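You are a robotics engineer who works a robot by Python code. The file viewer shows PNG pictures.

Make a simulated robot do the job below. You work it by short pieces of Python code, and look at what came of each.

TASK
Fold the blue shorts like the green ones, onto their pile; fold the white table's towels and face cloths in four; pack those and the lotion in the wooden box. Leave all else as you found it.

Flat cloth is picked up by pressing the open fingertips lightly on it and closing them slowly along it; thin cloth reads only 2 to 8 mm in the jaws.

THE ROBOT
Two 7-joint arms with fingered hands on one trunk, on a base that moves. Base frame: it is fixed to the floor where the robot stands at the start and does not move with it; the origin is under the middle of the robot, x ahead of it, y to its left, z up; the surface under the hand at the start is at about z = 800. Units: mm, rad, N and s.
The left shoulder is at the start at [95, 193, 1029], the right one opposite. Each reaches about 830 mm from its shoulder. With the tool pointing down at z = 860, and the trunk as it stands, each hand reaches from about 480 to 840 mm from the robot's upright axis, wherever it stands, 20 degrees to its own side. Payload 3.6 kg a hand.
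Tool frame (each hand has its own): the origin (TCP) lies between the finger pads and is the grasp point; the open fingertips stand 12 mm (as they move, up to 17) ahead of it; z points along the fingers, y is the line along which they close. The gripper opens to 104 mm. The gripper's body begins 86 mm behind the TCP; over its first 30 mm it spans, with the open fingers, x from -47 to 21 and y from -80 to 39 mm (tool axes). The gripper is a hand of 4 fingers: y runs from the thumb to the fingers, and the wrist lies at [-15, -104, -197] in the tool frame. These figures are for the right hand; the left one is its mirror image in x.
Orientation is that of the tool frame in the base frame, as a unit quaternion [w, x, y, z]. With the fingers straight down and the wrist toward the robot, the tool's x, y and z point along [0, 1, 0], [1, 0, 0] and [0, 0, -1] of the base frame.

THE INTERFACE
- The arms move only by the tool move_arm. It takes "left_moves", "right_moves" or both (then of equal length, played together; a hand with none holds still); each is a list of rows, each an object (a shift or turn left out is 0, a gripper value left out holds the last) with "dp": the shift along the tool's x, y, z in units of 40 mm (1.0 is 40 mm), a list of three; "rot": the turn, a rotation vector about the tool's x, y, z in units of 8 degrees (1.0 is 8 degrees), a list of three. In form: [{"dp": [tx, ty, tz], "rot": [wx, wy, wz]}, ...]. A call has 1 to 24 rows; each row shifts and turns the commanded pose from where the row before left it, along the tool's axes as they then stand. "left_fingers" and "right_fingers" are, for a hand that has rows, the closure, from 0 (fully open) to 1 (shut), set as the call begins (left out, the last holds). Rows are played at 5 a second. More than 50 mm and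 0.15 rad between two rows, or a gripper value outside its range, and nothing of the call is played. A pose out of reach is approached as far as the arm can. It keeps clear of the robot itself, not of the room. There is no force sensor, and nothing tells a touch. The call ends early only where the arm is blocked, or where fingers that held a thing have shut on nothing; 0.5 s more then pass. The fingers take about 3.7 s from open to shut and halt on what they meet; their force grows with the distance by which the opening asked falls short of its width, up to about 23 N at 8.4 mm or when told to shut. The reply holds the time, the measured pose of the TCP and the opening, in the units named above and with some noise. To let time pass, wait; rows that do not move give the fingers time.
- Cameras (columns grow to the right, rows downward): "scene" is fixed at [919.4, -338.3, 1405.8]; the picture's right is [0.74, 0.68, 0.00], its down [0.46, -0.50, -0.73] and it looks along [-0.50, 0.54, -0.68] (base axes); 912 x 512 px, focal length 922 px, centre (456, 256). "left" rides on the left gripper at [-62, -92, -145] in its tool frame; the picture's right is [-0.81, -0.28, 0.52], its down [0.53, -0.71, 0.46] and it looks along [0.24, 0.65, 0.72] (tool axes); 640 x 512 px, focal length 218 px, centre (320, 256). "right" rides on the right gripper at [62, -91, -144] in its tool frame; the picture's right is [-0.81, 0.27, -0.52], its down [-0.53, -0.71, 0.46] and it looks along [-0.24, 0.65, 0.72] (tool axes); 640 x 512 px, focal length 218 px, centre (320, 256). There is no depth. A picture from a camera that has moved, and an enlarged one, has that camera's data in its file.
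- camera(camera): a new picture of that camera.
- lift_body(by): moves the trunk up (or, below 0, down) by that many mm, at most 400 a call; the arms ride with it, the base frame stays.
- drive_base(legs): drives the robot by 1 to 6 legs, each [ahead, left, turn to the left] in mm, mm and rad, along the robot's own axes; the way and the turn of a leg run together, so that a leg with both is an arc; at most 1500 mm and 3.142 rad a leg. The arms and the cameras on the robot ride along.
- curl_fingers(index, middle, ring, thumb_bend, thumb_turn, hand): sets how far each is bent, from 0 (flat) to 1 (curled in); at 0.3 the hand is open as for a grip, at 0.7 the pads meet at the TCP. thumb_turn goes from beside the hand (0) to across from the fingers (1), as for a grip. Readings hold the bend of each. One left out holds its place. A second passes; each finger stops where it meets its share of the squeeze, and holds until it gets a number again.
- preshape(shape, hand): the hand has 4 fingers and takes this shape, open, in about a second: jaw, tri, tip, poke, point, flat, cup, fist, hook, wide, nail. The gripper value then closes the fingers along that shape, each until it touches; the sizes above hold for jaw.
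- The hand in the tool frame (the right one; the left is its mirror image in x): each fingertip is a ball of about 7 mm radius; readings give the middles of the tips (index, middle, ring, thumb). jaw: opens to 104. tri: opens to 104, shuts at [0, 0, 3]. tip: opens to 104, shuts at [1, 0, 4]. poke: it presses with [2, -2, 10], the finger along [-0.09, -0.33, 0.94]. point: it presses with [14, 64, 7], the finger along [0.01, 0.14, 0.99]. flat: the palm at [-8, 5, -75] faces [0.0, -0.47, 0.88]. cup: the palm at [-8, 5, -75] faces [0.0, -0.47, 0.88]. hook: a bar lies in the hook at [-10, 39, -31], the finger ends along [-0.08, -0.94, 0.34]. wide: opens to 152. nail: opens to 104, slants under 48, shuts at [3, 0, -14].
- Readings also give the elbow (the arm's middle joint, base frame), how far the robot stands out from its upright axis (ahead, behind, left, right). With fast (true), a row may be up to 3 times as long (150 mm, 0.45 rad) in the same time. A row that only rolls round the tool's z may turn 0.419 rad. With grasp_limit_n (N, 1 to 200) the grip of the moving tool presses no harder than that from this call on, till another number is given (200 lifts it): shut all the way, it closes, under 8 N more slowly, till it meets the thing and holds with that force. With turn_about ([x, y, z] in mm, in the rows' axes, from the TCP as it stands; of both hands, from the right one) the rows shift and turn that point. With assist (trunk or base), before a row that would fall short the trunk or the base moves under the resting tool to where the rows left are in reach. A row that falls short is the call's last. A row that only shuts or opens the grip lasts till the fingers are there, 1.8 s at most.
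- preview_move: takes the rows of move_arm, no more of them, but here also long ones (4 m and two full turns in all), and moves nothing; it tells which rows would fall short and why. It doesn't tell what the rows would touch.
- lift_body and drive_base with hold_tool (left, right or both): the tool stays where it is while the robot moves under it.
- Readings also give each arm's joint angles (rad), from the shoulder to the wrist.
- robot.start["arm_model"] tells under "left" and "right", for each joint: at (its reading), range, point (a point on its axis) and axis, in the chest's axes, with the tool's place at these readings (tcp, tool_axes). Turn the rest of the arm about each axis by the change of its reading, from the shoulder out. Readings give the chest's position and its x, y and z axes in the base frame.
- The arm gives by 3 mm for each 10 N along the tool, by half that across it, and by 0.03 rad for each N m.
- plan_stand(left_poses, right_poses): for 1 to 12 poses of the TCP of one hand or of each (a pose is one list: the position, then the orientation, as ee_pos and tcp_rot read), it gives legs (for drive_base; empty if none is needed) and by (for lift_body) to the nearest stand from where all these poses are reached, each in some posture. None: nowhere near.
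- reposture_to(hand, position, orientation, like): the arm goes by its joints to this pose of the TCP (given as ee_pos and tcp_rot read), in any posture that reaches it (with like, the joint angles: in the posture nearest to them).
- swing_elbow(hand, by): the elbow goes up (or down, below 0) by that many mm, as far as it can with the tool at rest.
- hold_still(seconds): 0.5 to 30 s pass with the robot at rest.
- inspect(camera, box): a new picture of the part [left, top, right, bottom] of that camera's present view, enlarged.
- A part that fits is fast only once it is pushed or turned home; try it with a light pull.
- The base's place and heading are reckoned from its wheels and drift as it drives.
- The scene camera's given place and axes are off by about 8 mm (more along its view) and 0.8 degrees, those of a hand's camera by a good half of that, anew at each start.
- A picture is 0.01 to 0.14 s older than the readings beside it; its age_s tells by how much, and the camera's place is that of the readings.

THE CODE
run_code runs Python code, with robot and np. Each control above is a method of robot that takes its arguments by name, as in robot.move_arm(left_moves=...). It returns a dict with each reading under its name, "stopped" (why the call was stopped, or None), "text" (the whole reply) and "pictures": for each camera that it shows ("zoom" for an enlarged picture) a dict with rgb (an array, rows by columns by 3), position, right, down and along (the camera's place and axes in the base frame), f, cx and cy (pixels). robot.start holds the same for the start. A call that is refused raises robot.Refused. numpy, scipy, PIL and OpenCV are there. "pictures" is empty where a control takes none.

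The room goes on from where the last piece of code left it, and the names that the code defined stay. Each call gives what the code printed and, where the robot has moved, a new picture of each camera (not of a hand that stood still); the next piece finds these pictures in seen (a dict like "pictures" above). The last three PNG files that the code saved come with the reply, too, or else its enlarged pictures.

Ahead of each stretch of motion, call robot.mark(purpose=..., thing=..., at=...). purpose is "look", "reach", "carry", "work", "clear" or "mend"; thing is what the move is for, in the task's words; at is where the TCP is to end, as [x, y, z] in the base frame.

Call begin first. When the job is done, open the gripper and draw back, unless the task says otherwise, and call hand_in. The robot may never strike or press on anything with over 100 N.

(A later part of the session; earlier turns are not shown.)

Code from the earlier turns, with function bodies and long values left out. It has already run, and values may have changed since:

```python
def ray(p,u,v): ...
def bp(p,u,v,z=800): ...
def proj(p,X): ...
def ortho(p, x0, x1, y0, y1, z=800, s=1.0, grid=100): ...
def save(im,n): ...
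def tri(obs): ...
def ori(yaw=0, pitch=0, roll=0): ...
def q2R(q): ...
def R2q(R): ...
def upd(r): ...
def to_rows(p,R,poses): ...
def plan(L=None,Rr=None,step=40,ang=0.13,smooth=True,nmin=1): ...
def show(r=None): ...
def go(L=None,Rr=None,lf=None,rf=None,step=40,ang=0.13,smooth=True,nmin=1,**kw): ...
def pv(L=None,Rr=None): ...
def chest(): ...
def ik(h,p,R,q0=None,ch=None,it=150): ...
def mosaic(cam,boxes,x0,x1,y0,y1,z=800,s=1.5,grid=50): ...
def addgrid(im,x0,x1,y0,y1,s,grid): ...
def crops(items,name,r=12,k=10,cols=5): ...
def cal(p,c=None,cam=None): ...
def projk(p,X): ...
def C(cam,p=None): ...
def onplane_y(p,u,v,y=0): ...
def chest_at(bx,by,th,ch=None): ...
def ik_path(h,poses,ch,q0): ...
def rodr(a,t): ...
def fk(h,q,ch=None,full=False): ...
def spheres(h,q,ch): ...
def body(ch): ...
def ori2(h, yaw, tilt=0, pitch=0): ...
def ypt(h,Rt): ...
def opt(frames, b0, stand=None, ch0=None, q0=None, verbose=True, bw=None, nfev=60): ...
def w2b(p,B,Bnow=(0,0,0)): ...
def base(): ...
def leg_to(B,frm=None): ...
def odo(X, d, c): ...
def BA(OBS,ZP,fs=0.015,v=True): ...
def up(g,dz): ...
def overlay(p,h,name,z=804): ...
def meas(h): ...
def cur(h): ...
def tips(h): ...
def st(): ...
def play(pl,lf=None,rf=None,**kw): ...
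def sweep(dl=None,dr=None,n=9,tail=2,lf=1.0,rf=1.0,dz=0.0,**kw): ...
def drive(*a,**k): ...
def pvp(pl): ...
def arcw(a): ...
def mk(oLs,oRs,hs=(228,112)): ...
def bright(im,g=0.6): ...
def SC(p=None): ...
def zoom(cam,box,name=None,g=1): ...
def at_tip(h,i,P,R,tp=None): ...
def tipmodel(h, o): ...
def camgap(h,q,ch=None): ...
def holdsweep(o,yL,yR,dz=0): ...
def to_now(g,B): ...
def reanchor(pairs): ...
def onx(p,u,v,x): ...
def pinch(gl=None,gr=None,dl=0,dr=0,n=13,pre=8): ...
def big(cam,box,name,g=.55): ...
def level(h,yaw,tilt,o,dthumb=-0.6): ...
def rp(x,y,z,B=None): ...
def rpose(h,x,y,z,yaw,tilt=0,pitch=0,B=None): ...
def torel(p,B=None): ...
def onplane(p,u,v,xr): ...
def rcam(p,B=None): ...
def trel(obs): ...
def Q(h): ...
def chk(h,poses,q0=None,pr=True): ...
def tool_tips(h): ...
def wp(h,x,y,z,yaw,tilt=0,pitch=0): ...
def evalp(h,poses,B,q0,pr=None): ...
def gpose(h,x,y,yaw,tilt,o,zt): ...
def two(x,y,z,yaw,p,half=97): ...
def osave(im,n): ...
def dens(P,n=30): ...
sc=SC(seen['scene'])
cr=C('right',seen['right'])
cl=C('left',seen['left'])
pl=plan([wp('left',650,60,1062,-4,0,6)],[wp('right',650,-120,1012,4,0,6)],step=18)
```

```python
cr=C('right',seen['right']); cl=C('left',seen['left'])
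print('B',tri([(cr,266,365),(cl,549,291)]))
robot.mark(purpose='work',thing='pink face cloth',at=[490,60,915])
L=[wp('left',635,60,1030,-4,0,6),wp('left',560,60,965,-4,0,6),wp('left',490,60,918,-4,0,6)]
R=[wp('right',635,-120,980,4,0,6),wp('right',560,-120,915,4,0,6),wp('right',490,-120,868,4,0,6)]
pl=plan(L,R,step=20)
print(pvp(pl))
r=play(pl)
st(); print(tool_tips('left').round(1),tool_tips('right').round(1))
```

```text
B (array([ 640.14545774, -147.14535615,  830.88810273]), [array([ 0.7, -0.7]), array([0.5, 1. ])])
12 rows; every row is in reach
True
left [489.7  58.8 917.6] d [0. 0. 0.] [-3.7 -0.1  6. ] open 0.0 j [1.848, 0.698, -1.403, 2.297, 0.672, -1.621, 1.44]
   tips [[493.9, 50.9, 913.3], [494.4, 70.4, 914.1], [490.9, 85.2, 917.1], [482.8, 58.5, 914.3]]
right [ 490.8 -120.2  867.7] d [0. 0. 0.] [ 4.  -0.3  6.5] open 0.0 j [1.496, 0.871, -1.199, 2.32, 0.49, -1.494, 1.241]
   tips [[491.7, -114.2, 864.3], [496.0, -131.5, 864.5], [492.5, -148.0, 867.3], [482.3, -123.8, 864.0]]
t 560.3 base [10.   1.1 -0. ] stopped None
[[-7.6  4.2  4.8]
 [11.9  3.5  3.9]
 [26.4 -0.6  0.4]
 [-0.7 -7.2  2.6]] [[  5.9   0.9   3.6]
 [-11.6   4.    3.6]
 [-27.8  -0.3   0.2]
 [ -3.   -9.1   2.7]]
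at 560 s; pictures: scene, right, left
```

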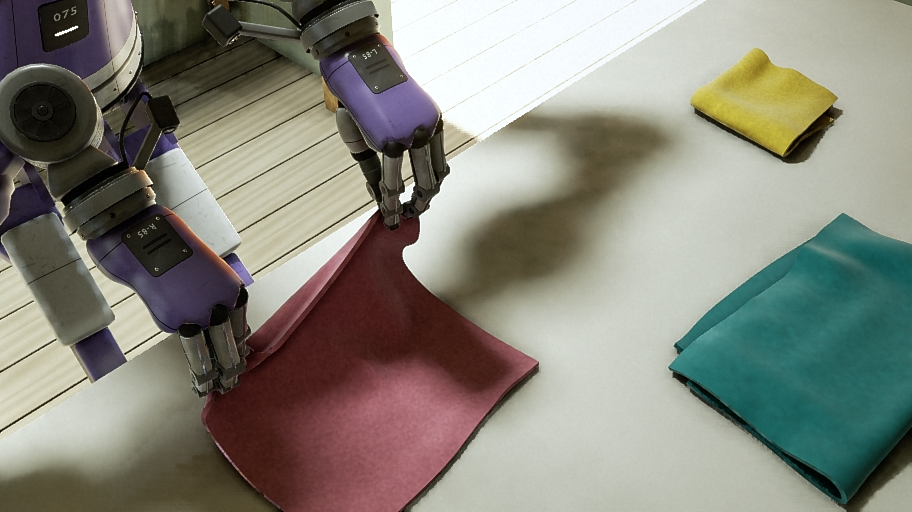

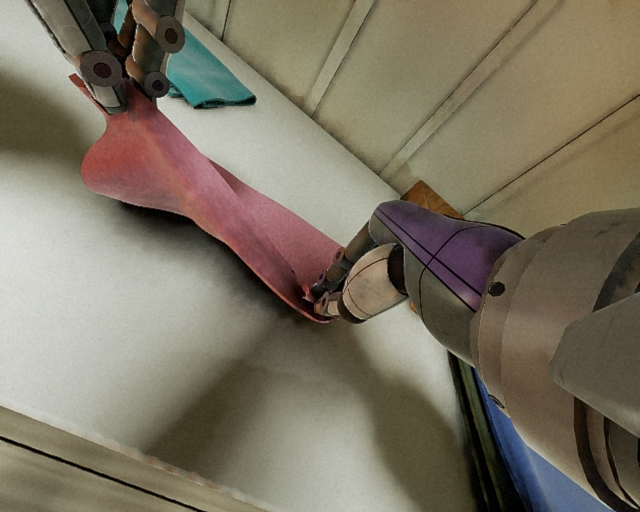

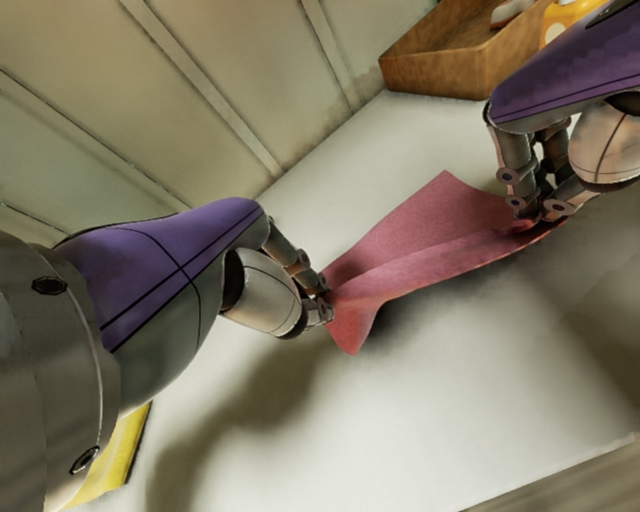

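```python
sc=SC(seen['scene']); cr=C('right',seen['right']); cl=C('left',seen['left'])
print('B',bp(cl,445,170,805).round(0),'hem',bp(cl,380,220,805).round(0),bp(cl,330,265,805).round(0),'side',bp(cl,480,190,805).round(0))
print('A',bp(sc,539,362,806).round(0),'hem',bp(sc,480,425,806).round(0),bp(sc,410,505,806).round(0),'side',bp(sc,460,312,806).round(0),bp(sc,275,508,805).round(0),bp(sc,235,468,805).round(0))
print('hem r',bp(cr,215,162,805).round(0),bp(cr,280,207,805).round(0),bp(cr,340,245,805).round(0))
print('D',tri([(cr,69,77),(sc,415,215)]))
zs=zoom('scene',[180,170,580,440],'z1.png',g=0.7)
```

```text
B [ 654. -156.  805.] hem [648. -38. 805.] [631.  66. 805.] side [ 586. -153.  805.]
A [629.  93. 806.] hem [636.   9. 806.] [646. -81. 806.] side [538.  90. 806.] [ 573. -151.  805.] [ 522. -151.  805.]
hem r [631.  68. 805.] [636. -35. 805.] [ 649. -145.  805.]
D (array([490.85858956,  85.42879894, 899.82541477]), [array([2.7, 3. ]), array([ 0.5, -1.6])])
at 560 s; pictures: z1.png
```

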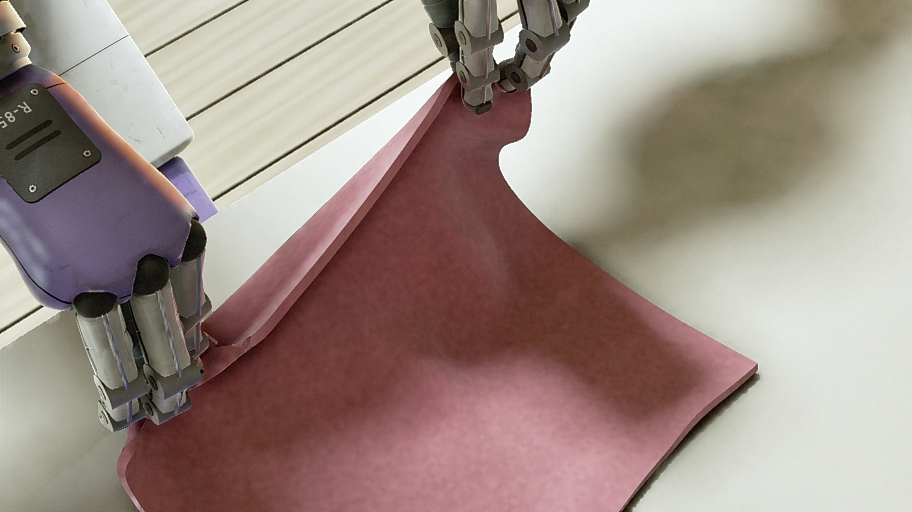

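```python
robot.mark(purpose='work',thing='pink face cloth',at=[612,62,838])
L=[wp('left',540,61,908,-2,0,0),wp('left',585,62,874,0,0,-8),wp('left',612,62,840,2,0,-16)]
R=[wp('right',535,-121,870,5,0,0),wp('right',570,-122,856,6,0,-8),wp('right',588,-122,840,6,0,-16)]
pl=plan(L,R,step=16)
print(pvp(pl))
r=play(pl)
st(); print(tool_tips('left').round(1),tool_tips('right').round(1))
```

```text
10 rows; every row is in reach
True
left [611.9  62.1 841.2] d [0. 0. 0.] [  1.9   0.  -15.8] open 0.0 j [1.829, 0.429, -1.374, 1.407, 1.0, -1.401, 1.004]
   tips [[614.9, 54.6, 835.4], [613.8, 74.1, 836.5], [610.3, 88.5, 841.0], [604.3, 61.2, 840.7]]
right [ 588.  -123.2  838.9] d [0. 0. 0.] [  5.7   0.3 -16.2] open 0.0 j [1.693, 0.593, -1.199, 1.569, 0.97, -1.44, 0.789]
   tips [[587.3, -117.4, 835.2], [592.0, -134.5, 834.4], [590.5, -150.9, 838.9], [578.9, -127.1, 838.9]]
t 563.0 base [10.   1.1 -0. ] stopped None
[[-7.6  4.2  4.8]
 [11.9  3.5  3.9]
 [26.4 -0.6  0.4]
 [-0.7 -7.2  2.6]] [[  5.9   0.9   3.6]
 [-11.6   4.    3.6]
 [-27.8  -0.3   0.2]
 [ -3.   -9.1   2.7]]
at 563 s; pictures: scene, right, left
```

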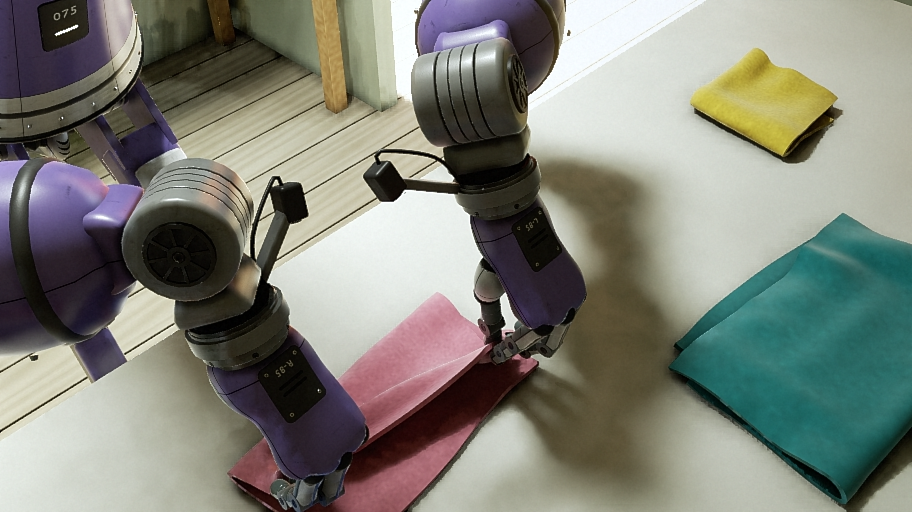

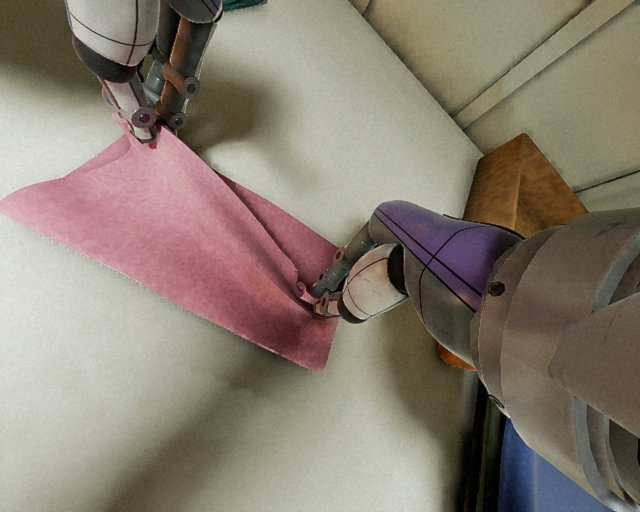

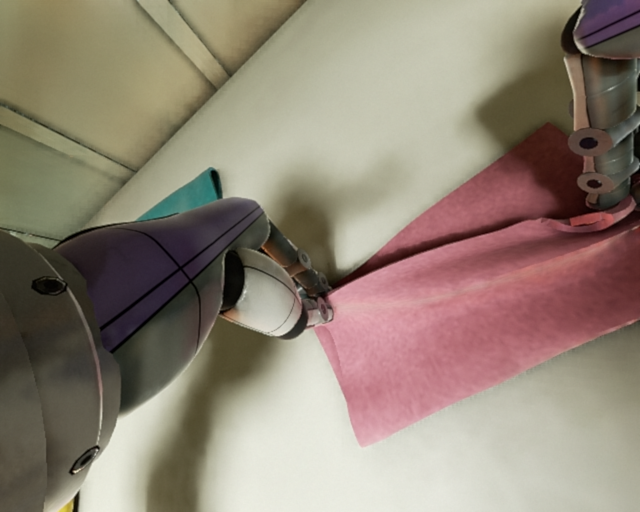

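```python
sc=SC(seen['scene']); cr=C('right',seen['right']); cl=C('left',seen['left'])
print('fold L',tri([(cl,362,446),(cr,-2,205),(sc,440,293)]))
print('fold R',tri([(cr,322,371),(sc,228,473)]))
for uv in [(362,446),(500,381),(640,322)]: print(bp(cl,*uv,812).round(0))
print('B',bp(cl,549,122,805).round(0),'A',bp(sc,538,362,806).round(0))
print('C',tri([(cl,571,221),(cr,297,286)]))
print('edge',tri([(cl,545,219),(cr,298,272)]))
zl=zoom('left',[520,150,640,246],'z2.png',g=0.9)
zr=zoom('right',[60,70,210,190],'z3.png',g=0.9)
```

```text
fold L (array([514.0597964 ,  84.9342286 , 815.05746638]), [array([-2.8, -5.4]), array([-10.8,  -1.8]), array([-3.4,  2. ])])
fold R (array([ 536.23953961, -161.6108623 ,  824.54966575]), [array([0.5, 1.9]), array([2. , 0.4])])
[510.  86. 812.]
[519. -21. 812.]
[ 523. -100.  812.]
B [ 660. -159.  805.] A [628.  93. 806.]
C (array([ 583.22093158, -101.27750381,  833.29366732]), [array([-0.1,  3.4]), array([ 2.2, -1. ])])
edge (array([592.58686528, -94.62400245, 832.00958926]), [array([-0.1,  0.5]), array([ 0.3, -0.1])])
at 563 s; pictures: z2.png, z3.png
```

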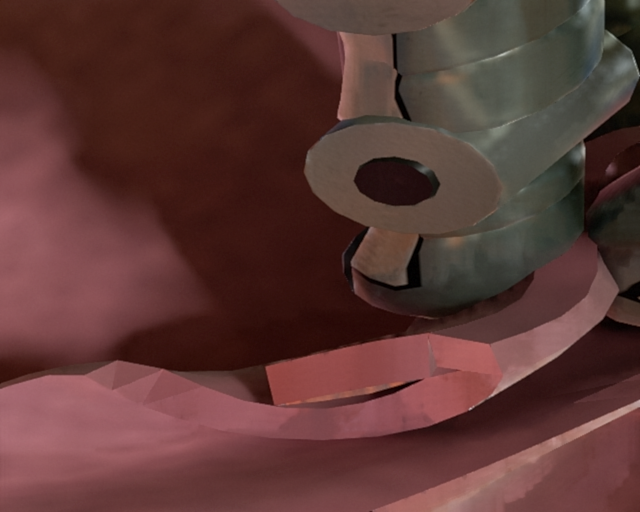

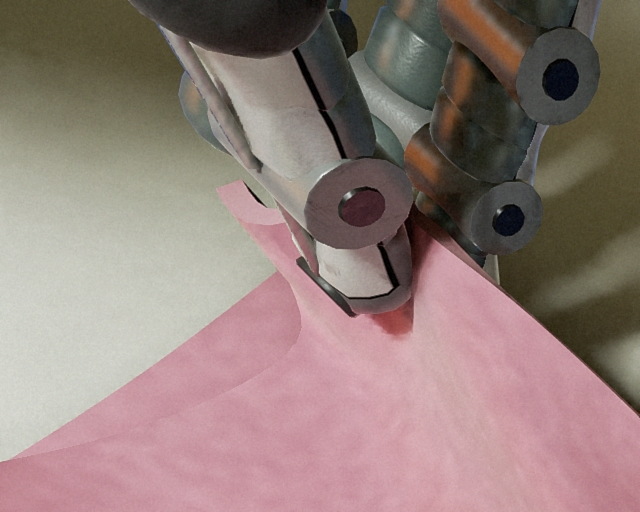

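```python
robot.mark(purpose='clear',thing='pink face cloth',at=[610,75,920])
L=[wp('left',613,63,842,2,0,-16),wp('left',614,66,858,2,0,-13)]
R=[wp('right',590,-124,841,6,0,-16),wp('right',594,-128,858,6,0,-13)]
r=go(L,R,lf=0.65,rf=0.65,step=3.2)
r=go([wp('left',605,95,925,-5,0,-4)],[wp('right',590,-165,925,20,0,-4)],step=25)
st()
```

```text
left [604.8  95.3 924.2] d [0. 0. 0.] [-5.   0.3 -4.1] open 36.7 j [1.918, 0.637, -1.323, 1.73, 0.962, -1.403, 0.981]
   tips [[629.6, 86.8, 918.0], [631.3, 104.6, 918.4], [633.1, 120.1, 923.1], [578.1, 97.2, 923.0]]
right [ 590.1 -164.9  925.3] d [0. 0. 0.] [20.1 -0.3 -4. ] open 36.4 j [1.731, 0.819, -1.066, 1.78, 1.086, -1.33, 0.515]
   tips [[611.0, -150.5, 919.7], [617.2, -166.0, 920.0], [623.9, -182.6, 924.0], [565.8, -173.8, 923.9]]
t 565.9 base [10.   1.1 -0. ] stopped None
at 566 s; pictures: scene, right, left
```

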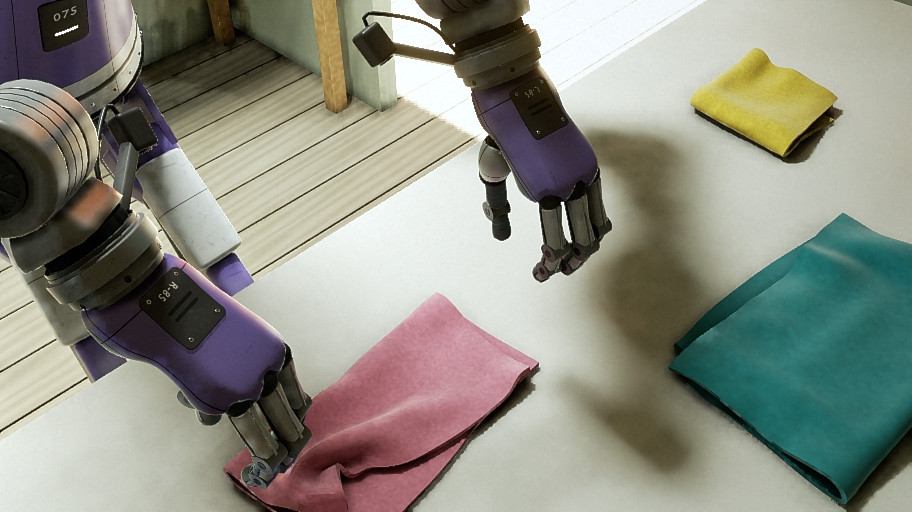

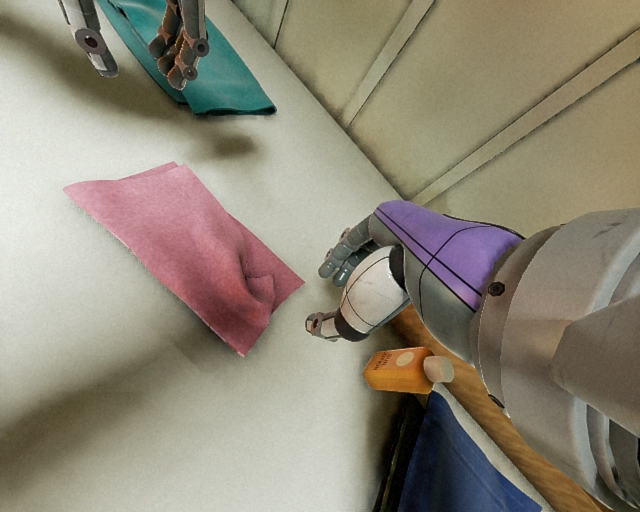

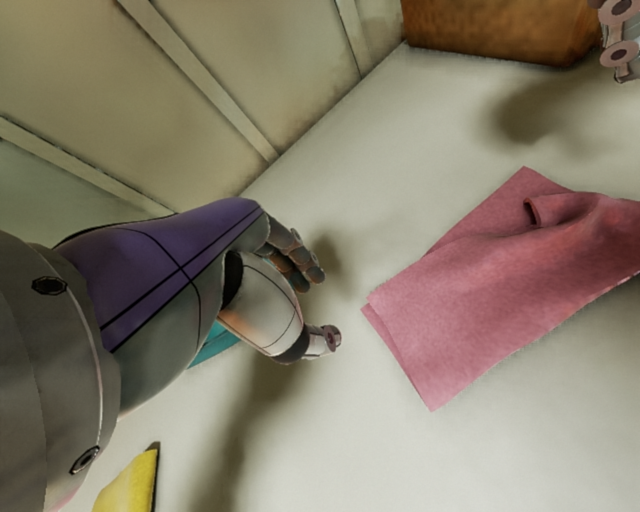

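```python
sc=SC(seen['scene'])
zs=zoom('scene',[260,420,424,512],'z1.png',g=0.8)
zl=zoom('left',[490,155,630,267],'z2.png',g=0.9)
zr=zoom('right',[195,220,315,316],'z3.png',g=0.9)
```

```text
at 566 s; pictures: z1.png, z2.png, z3.png
```

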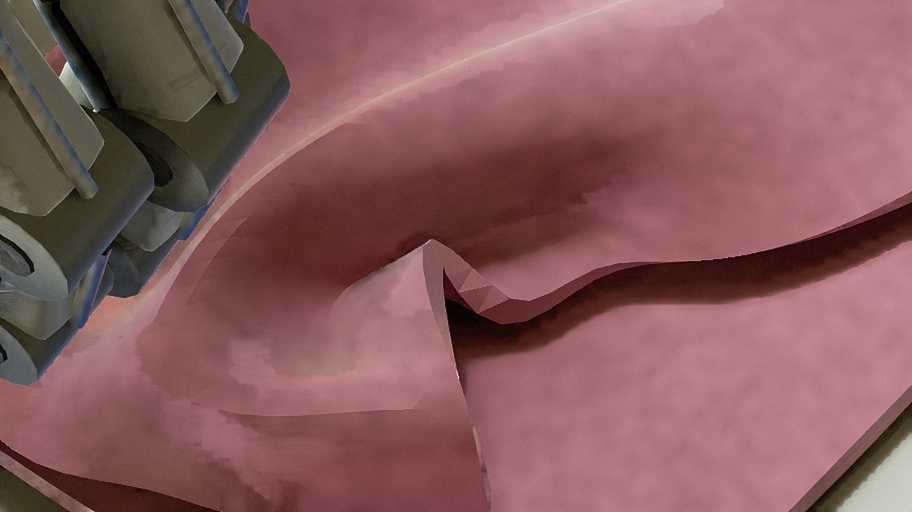

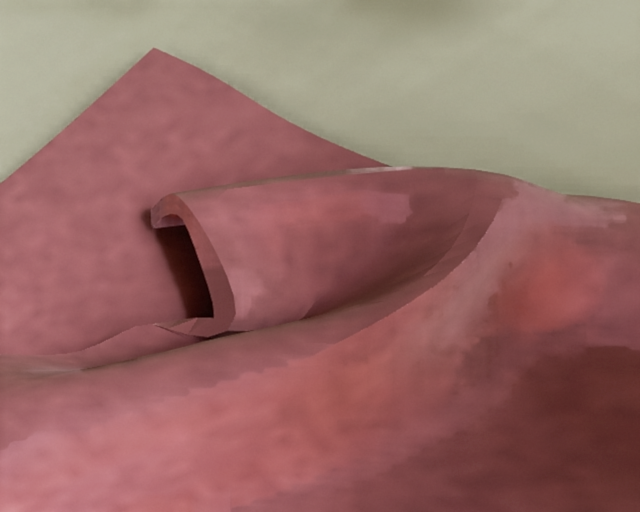

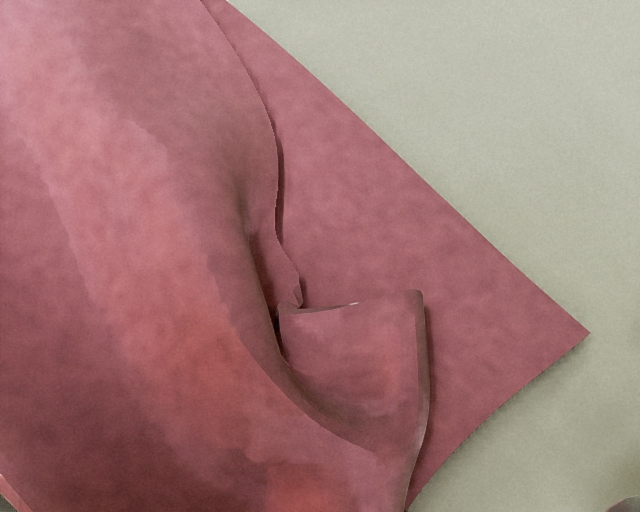

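```python
print('C',tri([(zr,422,290),(zl,152,215)]))
print('B',tri([(zr,590,333),(zl,155,48)]))
print('peak',tri([(zr,281,308),(zl,232,300),(zs,430,243)]))
print('kink',tri([(zr,299,303),(zl,175,328),(zs,490,305)]))
cr=C('right',seen['right']); cl=C('left',seen['left'])
osave(ortho(cr,480,700,-200,120,z=810,s=2.8,grid=50),'o.png')
osave(ortho(cl,480,700,-200,120,z=810,s=2.8,grid=50),'o2.png')
```

```text
C (array([ 623.44228694, -116.55819999,  814.724403  ]), [array([-1.9,  1.1]), array([-1.2, -2.1])])
B (array([ 658.99591725, -155.18478661,  807.37709154]), [array([ 3.8, -2.6]), array([2.9, 4.3])])
peak (array([ 590.92397639, -101.33025513,  827.85155268]), [array([11.1, -4.5]), array([11.9, 10.4]), array([ 5.9, -1.8])])
kink (array([597.95459833, -99.0211863 , 815.31375347]), [array([-2.6, -6.4]), array([10.4, -0.5]), array([1.6, 7.5])])
at 566 s; pictures: o.png, o2.png
```

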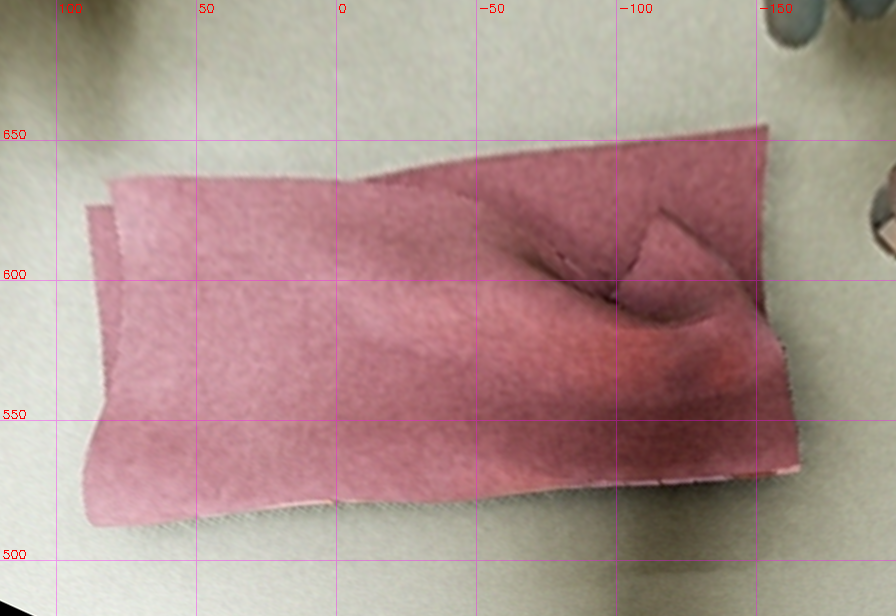

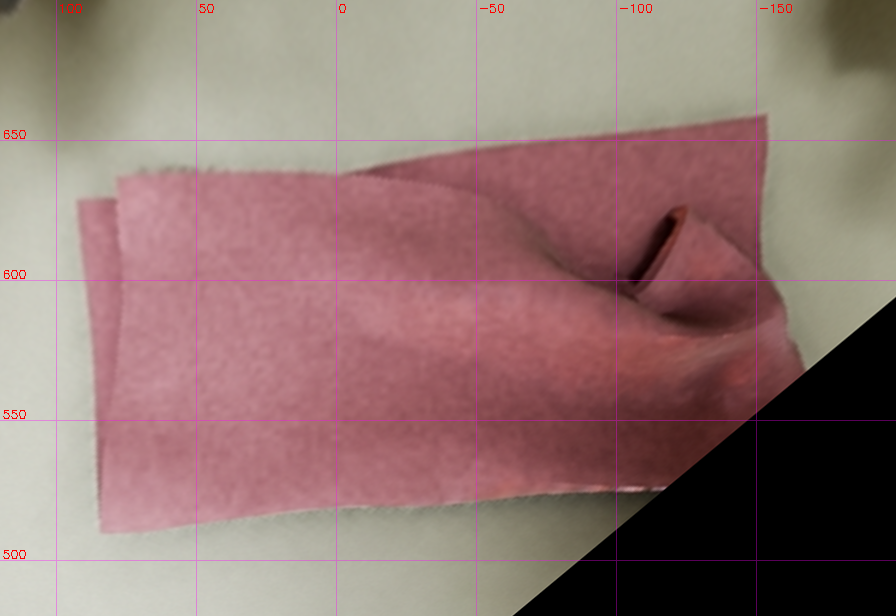

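```python
gK=gpose('left',600,-125,-32,0,34,815.0)
robot.mark(purpose='mend',thing='pink face cloth corner',at=[600,-125,819])
pl=plan([wp('left',600,-30,905,-20,0,0),up(gK,38)],[wp('right',560,-270,985,28,0,0),wp('right',530,-360,1030,35,0,4)],step=32)
print(pvp(pl))
r=play(pl,0.68,None)
st()
zl2=zoom('left',[280,240,420,352],'z2.png',g=0.9)
```

```text
8 rows; every row is in reach
True
left [ 600.3 -125.   857.9] d [0. 0. 0.] [-31.8  -0.3   1.5] open 33.6 j [1.826, 0.148, -1.435, 1.391, 0.836, -1.089, 0.766]
   tips [[617.8, -143.0, 854.6], [626.5, -128.1, 854.2], [634.9, -114.1, 858.4], [578.5, -111.9, 854.8]]
right [ 529.3 -360.1 1029.6] d [0. 0. 0.] [35.1  0.   3.9] open 36.4 j [1.703, 1.351, -0.813, 1.705, 1.737, -1.257, -0.293]
   tips [[546.2, -340.5, 1027.4], [556.2, -353.8, 1027.8], [566.5, -368.5, 1032.0], [508.6, -374.8, 1024.7]]
t 568.1 base [10.1  1.2 -0. ] stopped None
at 568 s; pictures: scene, right, left, z2.png
```

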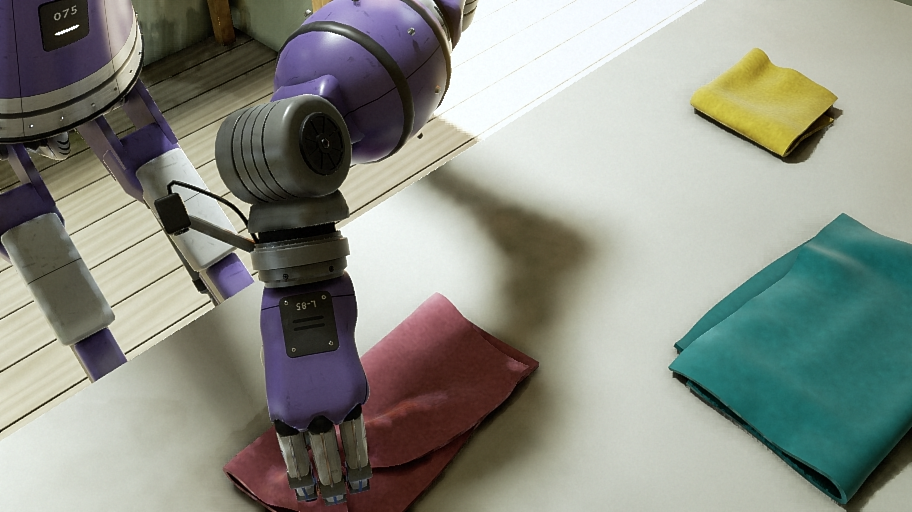

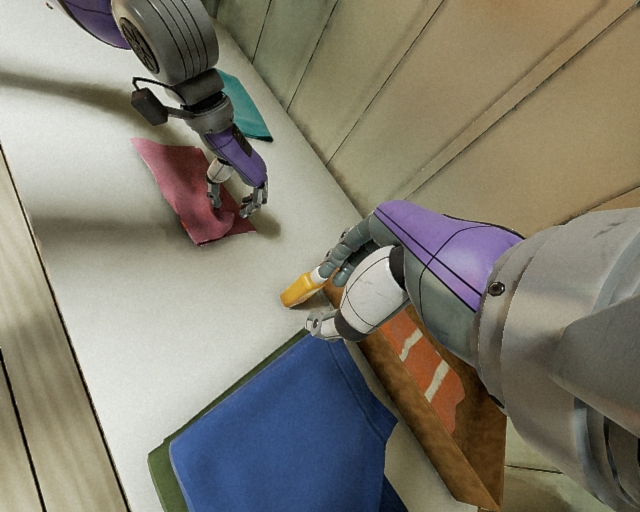

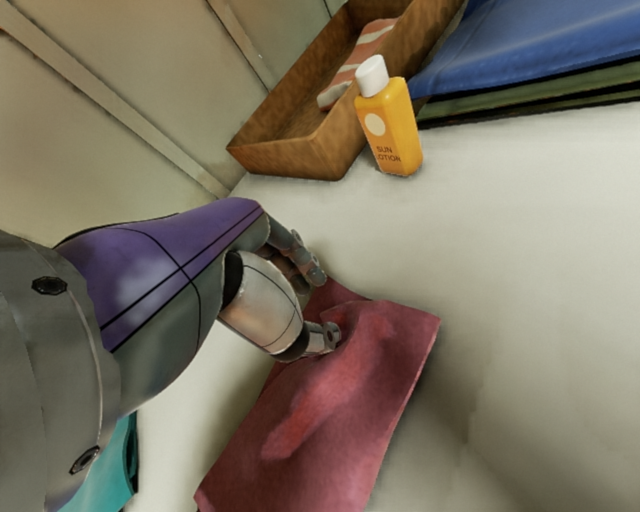

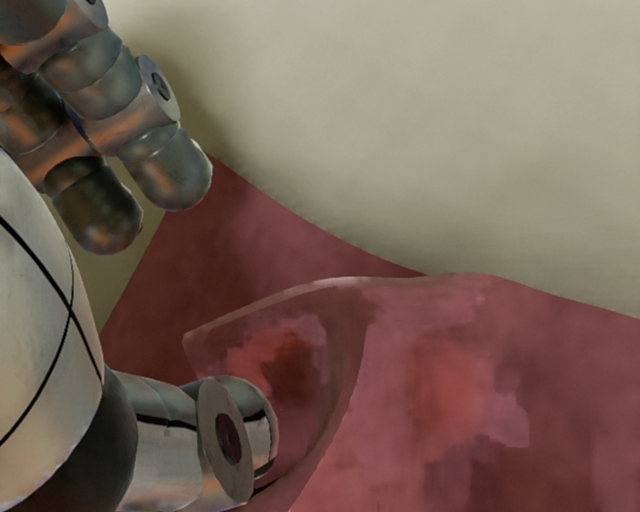

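```python
robot.mark(purpose='mend',thing='pink face cloth corner',at=[634,-136,827])
r=go([up(gK,12),gK],None,step=12)
r=sweep(dl=0,dr=None,n=6,tail=1,lf=1.0,rf=None)
print(tool_tips('left').round(1))
r=go([wp('left',612,-129,829,-42,0,0),wp('left',632,-136,828,-58,0,0)],None,step=8)
st(); print(tool_tips('left').round(1))
zl2=zoom('left',[260,230,440,374],'z2.png',g=0.9)
zr=zoom('right',[160,160,300,272],'z3.png',g=0.9)
```

```text
[[-5.4  4.5  4.8]
 [10.7  3.5  3.4]
 [27.   0.3  0.3]
 [ 0.8 -9.6  3. ]]
left [ 631.5 -137.2  828.3] d [-0.5 -1.2  0.3] [-58.3   0.1   0. ] open 0.0 j [1.81, 0.021, -1.384, 0.942, 1.316, -0.895, -0.15]
   tips [[629.3, -143.9, 823.5], [642.2, -134.8, 824.1], [654.6, -123.3, 828.1], [625.5, -129.9, 825.7]]
right [ 529.3 -359.9 1029.7] d [0. 0. 0.] [35.1  0.   3.9] open 36.4 j [1.707, 1.351, -0.812, 1.705, 1.735, -1.26, -0.29]
   tips [[546.2, -340.3, 1027.5], [556.2, -353.6, 1027.9], [566.5, -368.3, 1032.1], [508.6, -374.6, 1024.8]]
t 573.8 base [10.   1.1 -0. ] stopped None
[[-5.4  4.5  4.8]
 [10.4  3.6  4.2]
 [27.   0.3  0.3]
 [-1.3 -9.4  2.6]]
at 574 s; pictures: scene, left, z2.png, z3.png
```

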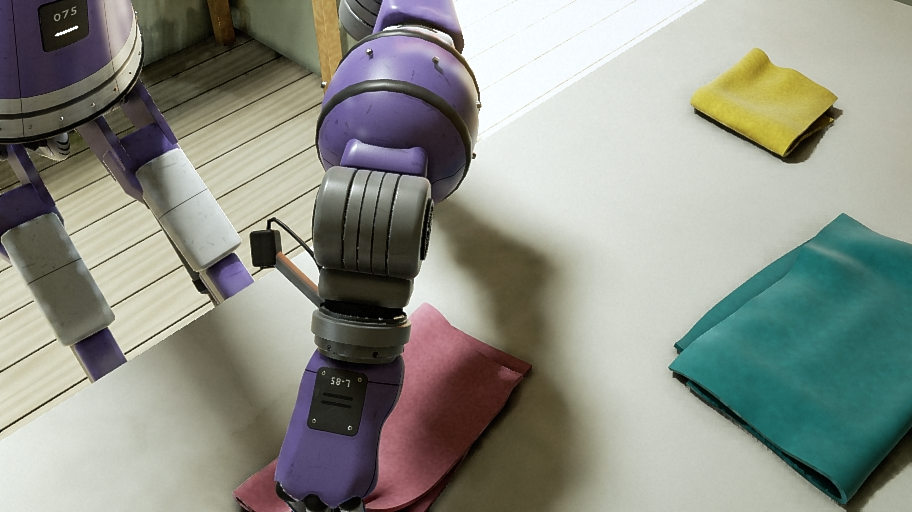

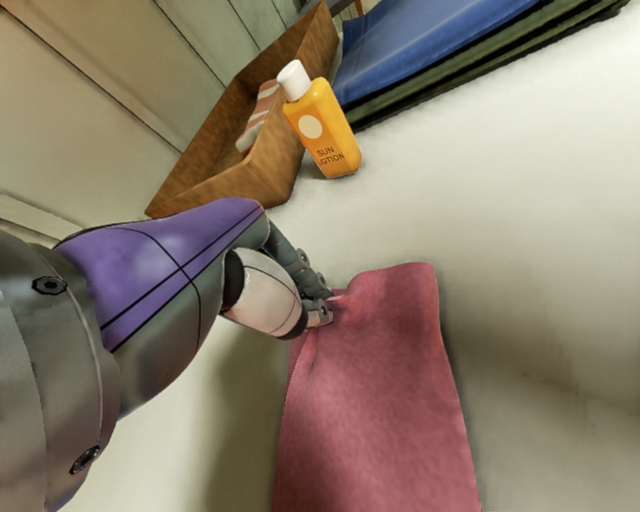

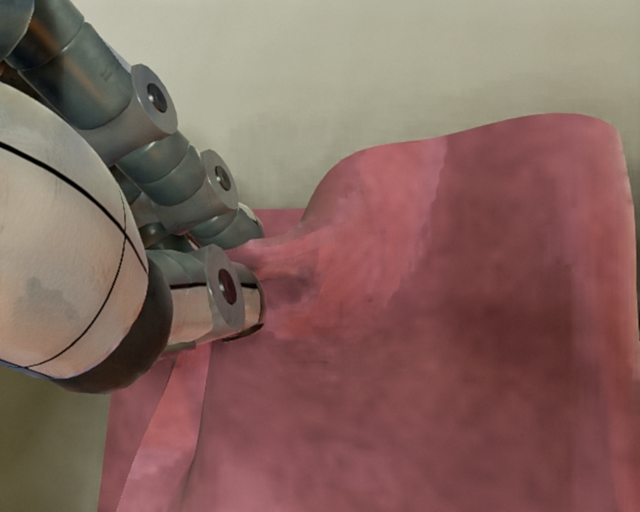

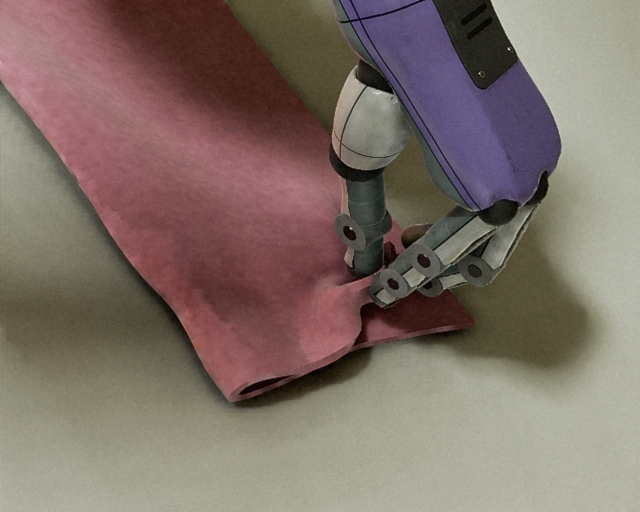

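```python
robot.mark(purpose='clear',thing='pink face cloth corner',at=[632,-136,860])
r=go([wp('left',632,-137,829,-58,0,0),wp('left',632,-138,850,-60,0,0)],None,lf=0.62,step=3.5)
robot.mark(purpose='reach',thing='pink face cloth',at=[590,-50,885])
r=go([wp('left',615,-105,885,-70,0,0),wp('left',590,-50,885,-82,0,0)],None,lf=0.3,step=20)
st()
zr=zoom('right',[120,120,300,264],'z3.png',g=0.9)
```

```text
left [590.  -49.9 884.4] d [0. 0. 0.] [-81.7   0.2   0. ] open 72.2 j [1.84, 0.314, -1.281, 1.248, 1.614, -1.129, -0.609]
   tips [[590.7, -93.5, 880.3], [606.9, -90.9, 880.4], [624.2, -89.4, 883.6], [583.8, -5.9, 882.2]]
right [ 529.3 -360.1 1029.6] d [0. 0. 0.] [35.1 -0.1  3.9] open 36.4 j [1.703, 1.351, -0.813, 1.705, 1.735, -1.257, -0.29]
   tips [[546.2, -340.5, 1027.4], [556.2, -353.8, 1027.8], [566.5, -368.5, 1031.9], [508.6, -374.8, 1024.6]]
t 577.4 base [10.   1.1 -0. ] stopped None
at 577 s; pictures: scene, left, z3.png
```

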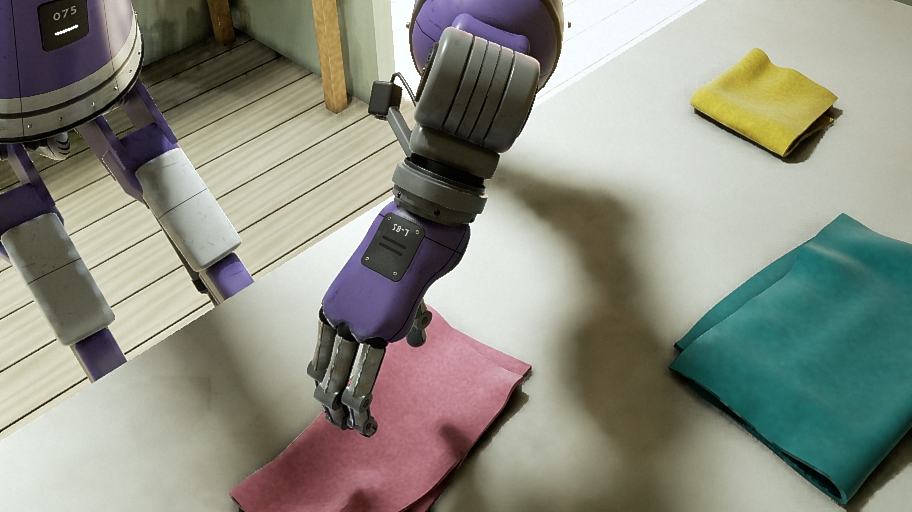

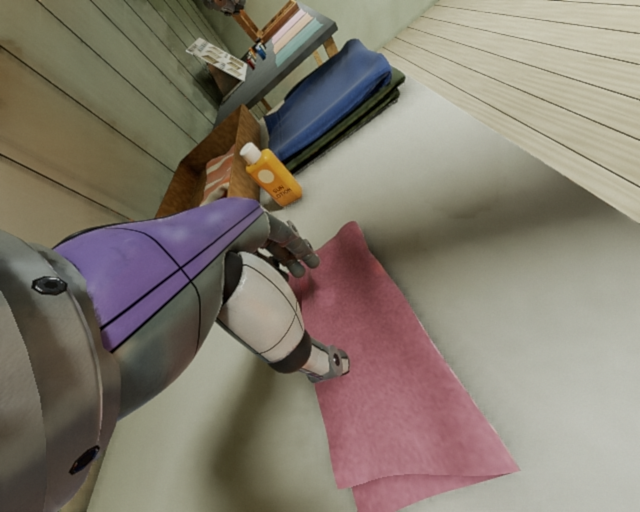

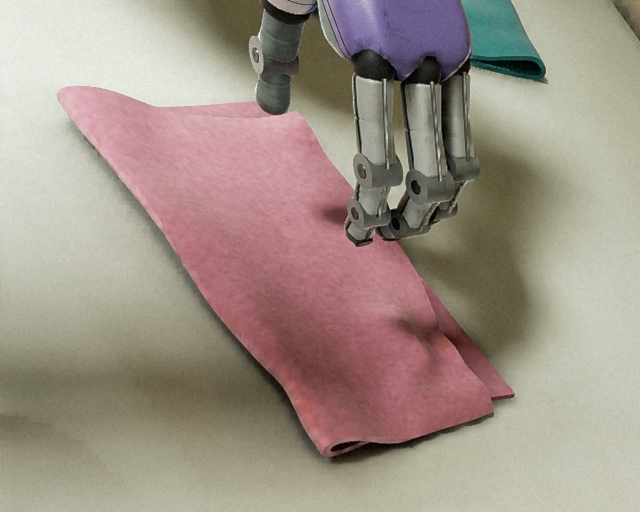

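```python
sc=SC(seen['scene']); cl=C('left',seen['left'])
osave(ortho(cl,480,700,-200,120,z=810,s=2.8,grid=50),'o2.png')
osave(ortho(zr,480,700,-200,120,z=810,s=2.8,grid=50),'o.png')
print('D',bp(cl,337,488,811).round(0),'A',bp(sc,531,366,806).round(0),'foldL',bp(cl,519,469,815).round(0))
print('B',bp(zr,514,396,805).round(0),'C',bp(zr,493,411,809).round(0),'foldR',bp(zr,325,452,813).round(0))
```

```text
D [641.  66. 811.] A [627.  85. 806.] foldL [513.  65. 815.]
B [ 675. -160.  805.] C [ 653. -169.  809.] foldR [ 551. -174.  813.]
at 577 s; pictures: o2.png, o.png
```

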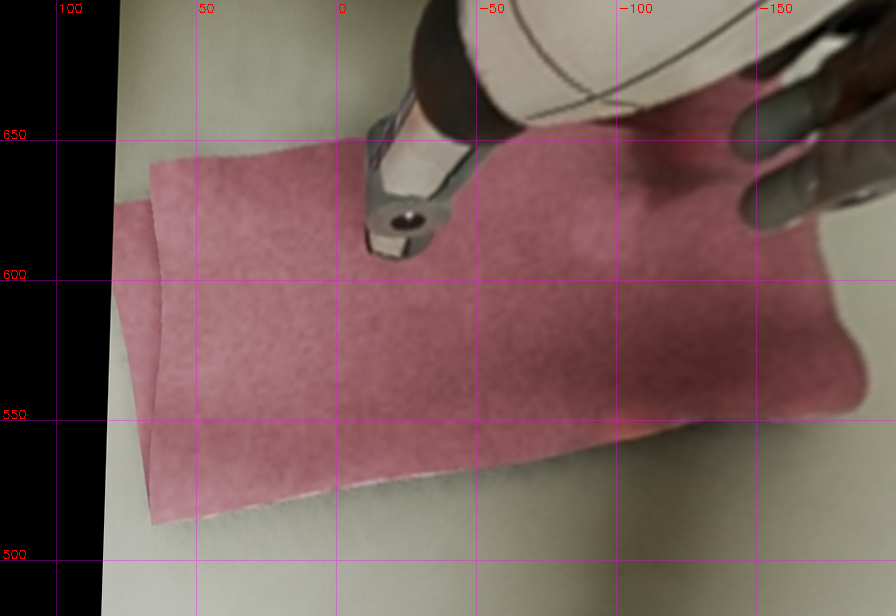

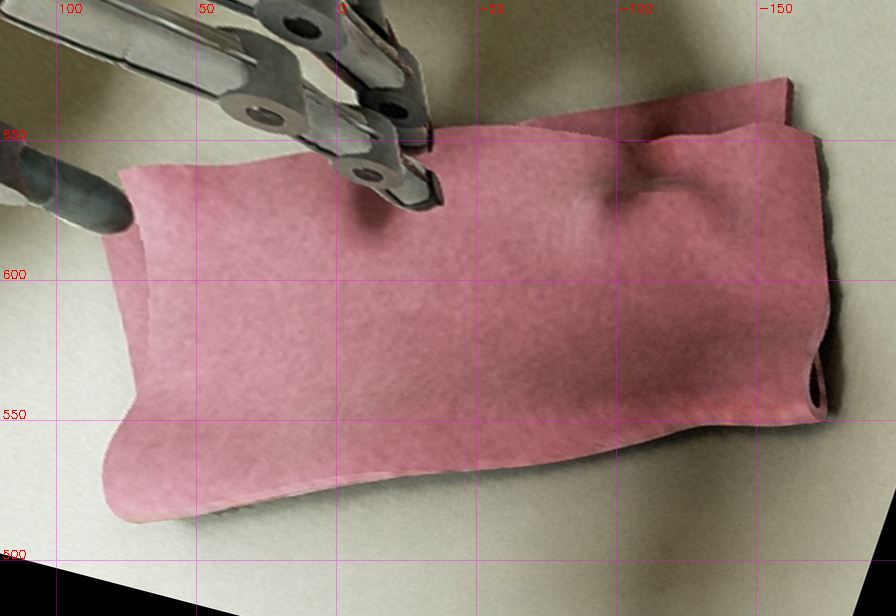

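```python
gF=gpose('left',577,-53,-81,0,73,811.0)
robot.mark(purpose='work',thing='pink face cloth',at=[577,-53,815])
r=go([up(gF,25)],None,step=20)
pinch(gF,None,0,0,n=14,pre=8)
print(tool_tips('left').round(1))
zl2=zoom('left',[240,200,440,360],'z2.png',g=0.9)
zr=zoom('right',[120,120,300,264],'z3.png',g=0.9)
```

```text
left [576.7 -53.3 816.9] d [-0.3 -0.3  2.2] [-80.8   0.2   1.3] open 72.0 j [1.703, 0.326, -1.3, 1.269, 1.538, -1.011, -0.627]
   tips [[578.1, -96.9, 813.7], [594.2, -94.1, 813.8], [611.6, -92.2, 817.1], [569.9, -9.0, 813.1]]
right [ 528.9 -359.8 1030. ] d [0. 0. 0.] [35.1  0.   3.9] open 36.4 j [1.703, 1.351, -0.813, 1.707, 1.735, -1.257, -0.29]
   tips [[545.8, -340.2, 1027.8], [555.8, -353.5, 1028.2], [566.1, -368.2, 1032.4], [508.2, -374.5, 1025.1]]
t 579.2 base [10.   1.1 -0. ] stopped None
left [577.9 -52.6 817.7] d [0.9 0.4 3. ] [-80.8   0.4   1.3] open 0.0 j [1.705, 0.328, -1.299, 1.271, 1.538, -1.011, -0.628]
   tips [[572.6, -56.5, 813.6], [586.4, -55.1, 812.8], [605.5, -50.0, 816.9], [575.5, -35.7, 813.1]]
right [ 529.  -359.7 1029.9] d [0. 0. 0.] [35.1  0.   3.9] open 36.4 j [1.703, 1.351, -0.813, 1.705, 1.735, -1.257, -0.29]
   tips [[545.9, -340.1, 1027.7], [555.9, -353.4, 1028.1], [566.2, -368.1, 1032.3], [508.3, -374.4, 1025.0]]
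t 585.3 base [10.   1.1 -0. ] stopped None
[[-5.9, 2.9, 4.1], [8.0, 3.7, 5.0], [27.7, 1.8, 1.0], [0.3, -17.2, 4.2]] [[6.3, 24.9, 3.9], [-10.3, 25.4, 3.5], [-28.2, 25.7, -0.6], [-0.1, -25.7, 3.2]]
[[ -5.9   2.9   4.1]
 [  8.    3.7   5. ]
 [ 27.7   1.8   1. ]
 [  0.3 -17.2   4.2]]
at 585 s; pictures: scene, left, z2.png, z3.png
```

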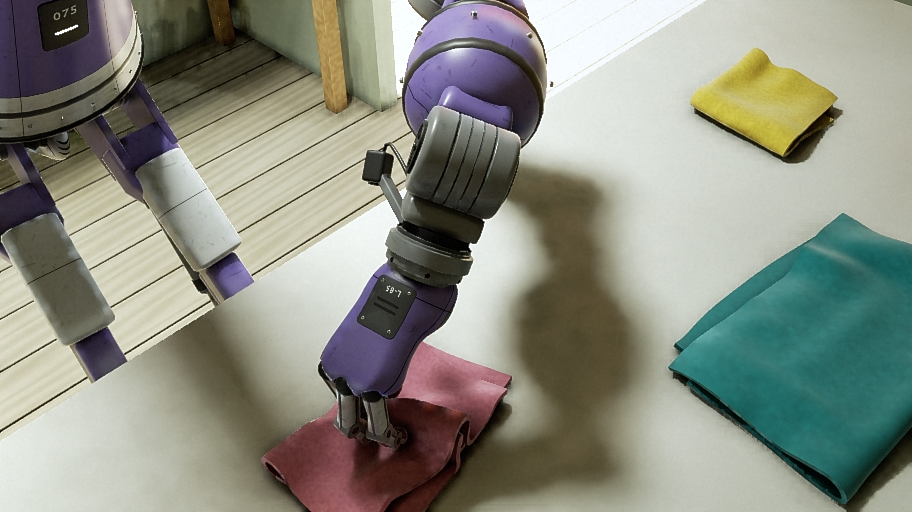

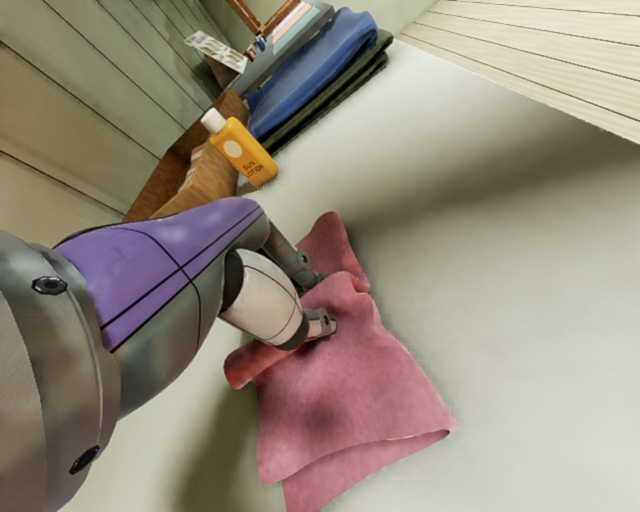

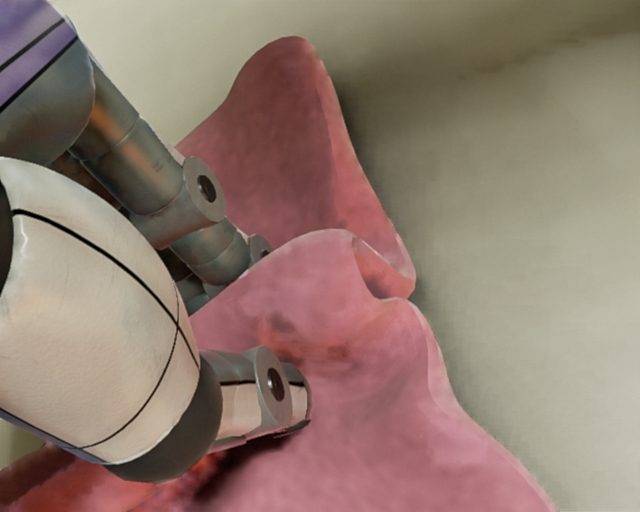

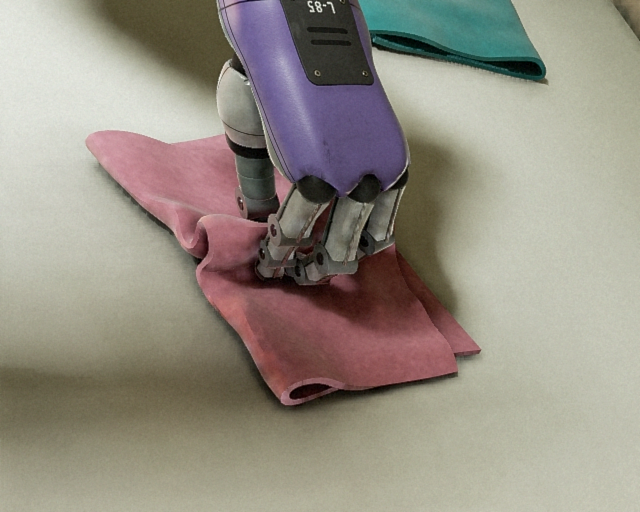

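```python
zs=zoom('scene',[330,340,550,512],'z1.png',g=0.8)
robot.mark(purpose='work',thing='pink face cloth',at=[585,-50,985])
pl=plan([wp('left',578,-50,880,-83,0,0),wp('left',590,-45,985,-88,0,0)],None,step=22)
print(pvp(pl))
r=play(pl)
st(); print(tool_tips('left').round(1))
zr=zoom('right',[110,50,310,210],'z3.png',g=0.9)
```

```text
8 rows; every row is in reach
True
left [589.5 -45.4 985. ] d [0. 0. 0.] [-87.6   0.    0. ] open 0.0 j [2.009, 0.284, -1.206, 1.185, 1.747, -1.33, -0.668]
   tips [[583.7, -48.5, 980.9], [597.6, -48.8, 980.0], [617.3, -46.0, 984.0], [587.5, -28.4, 980.9]]
right [ 529.1 -360.  1029.9] d [0. 0. 0.] [35.1  0.   3.9] open 36.4 j [1.707, 1.351, -0.812, 1.705, 1.735, -1.26, -0.29]
   tips [[546.0, -340.4, 1027.7], [556.0, -353.7, 1028.1], [566.3, -368.4, 1032.3], [508.4, -374.7, 1025.0]]
t 587.3 base [10.   1.1 -0. ] stopped None
[[ -5.9   2.9   4.1]
 [  8.    3.7   5. ]
 [ 27.7   1.8   1. ]
 [ -1.3 -17.1   4.1]]
at 588 s; pictures: scene, left, z1.png, z3.png
```

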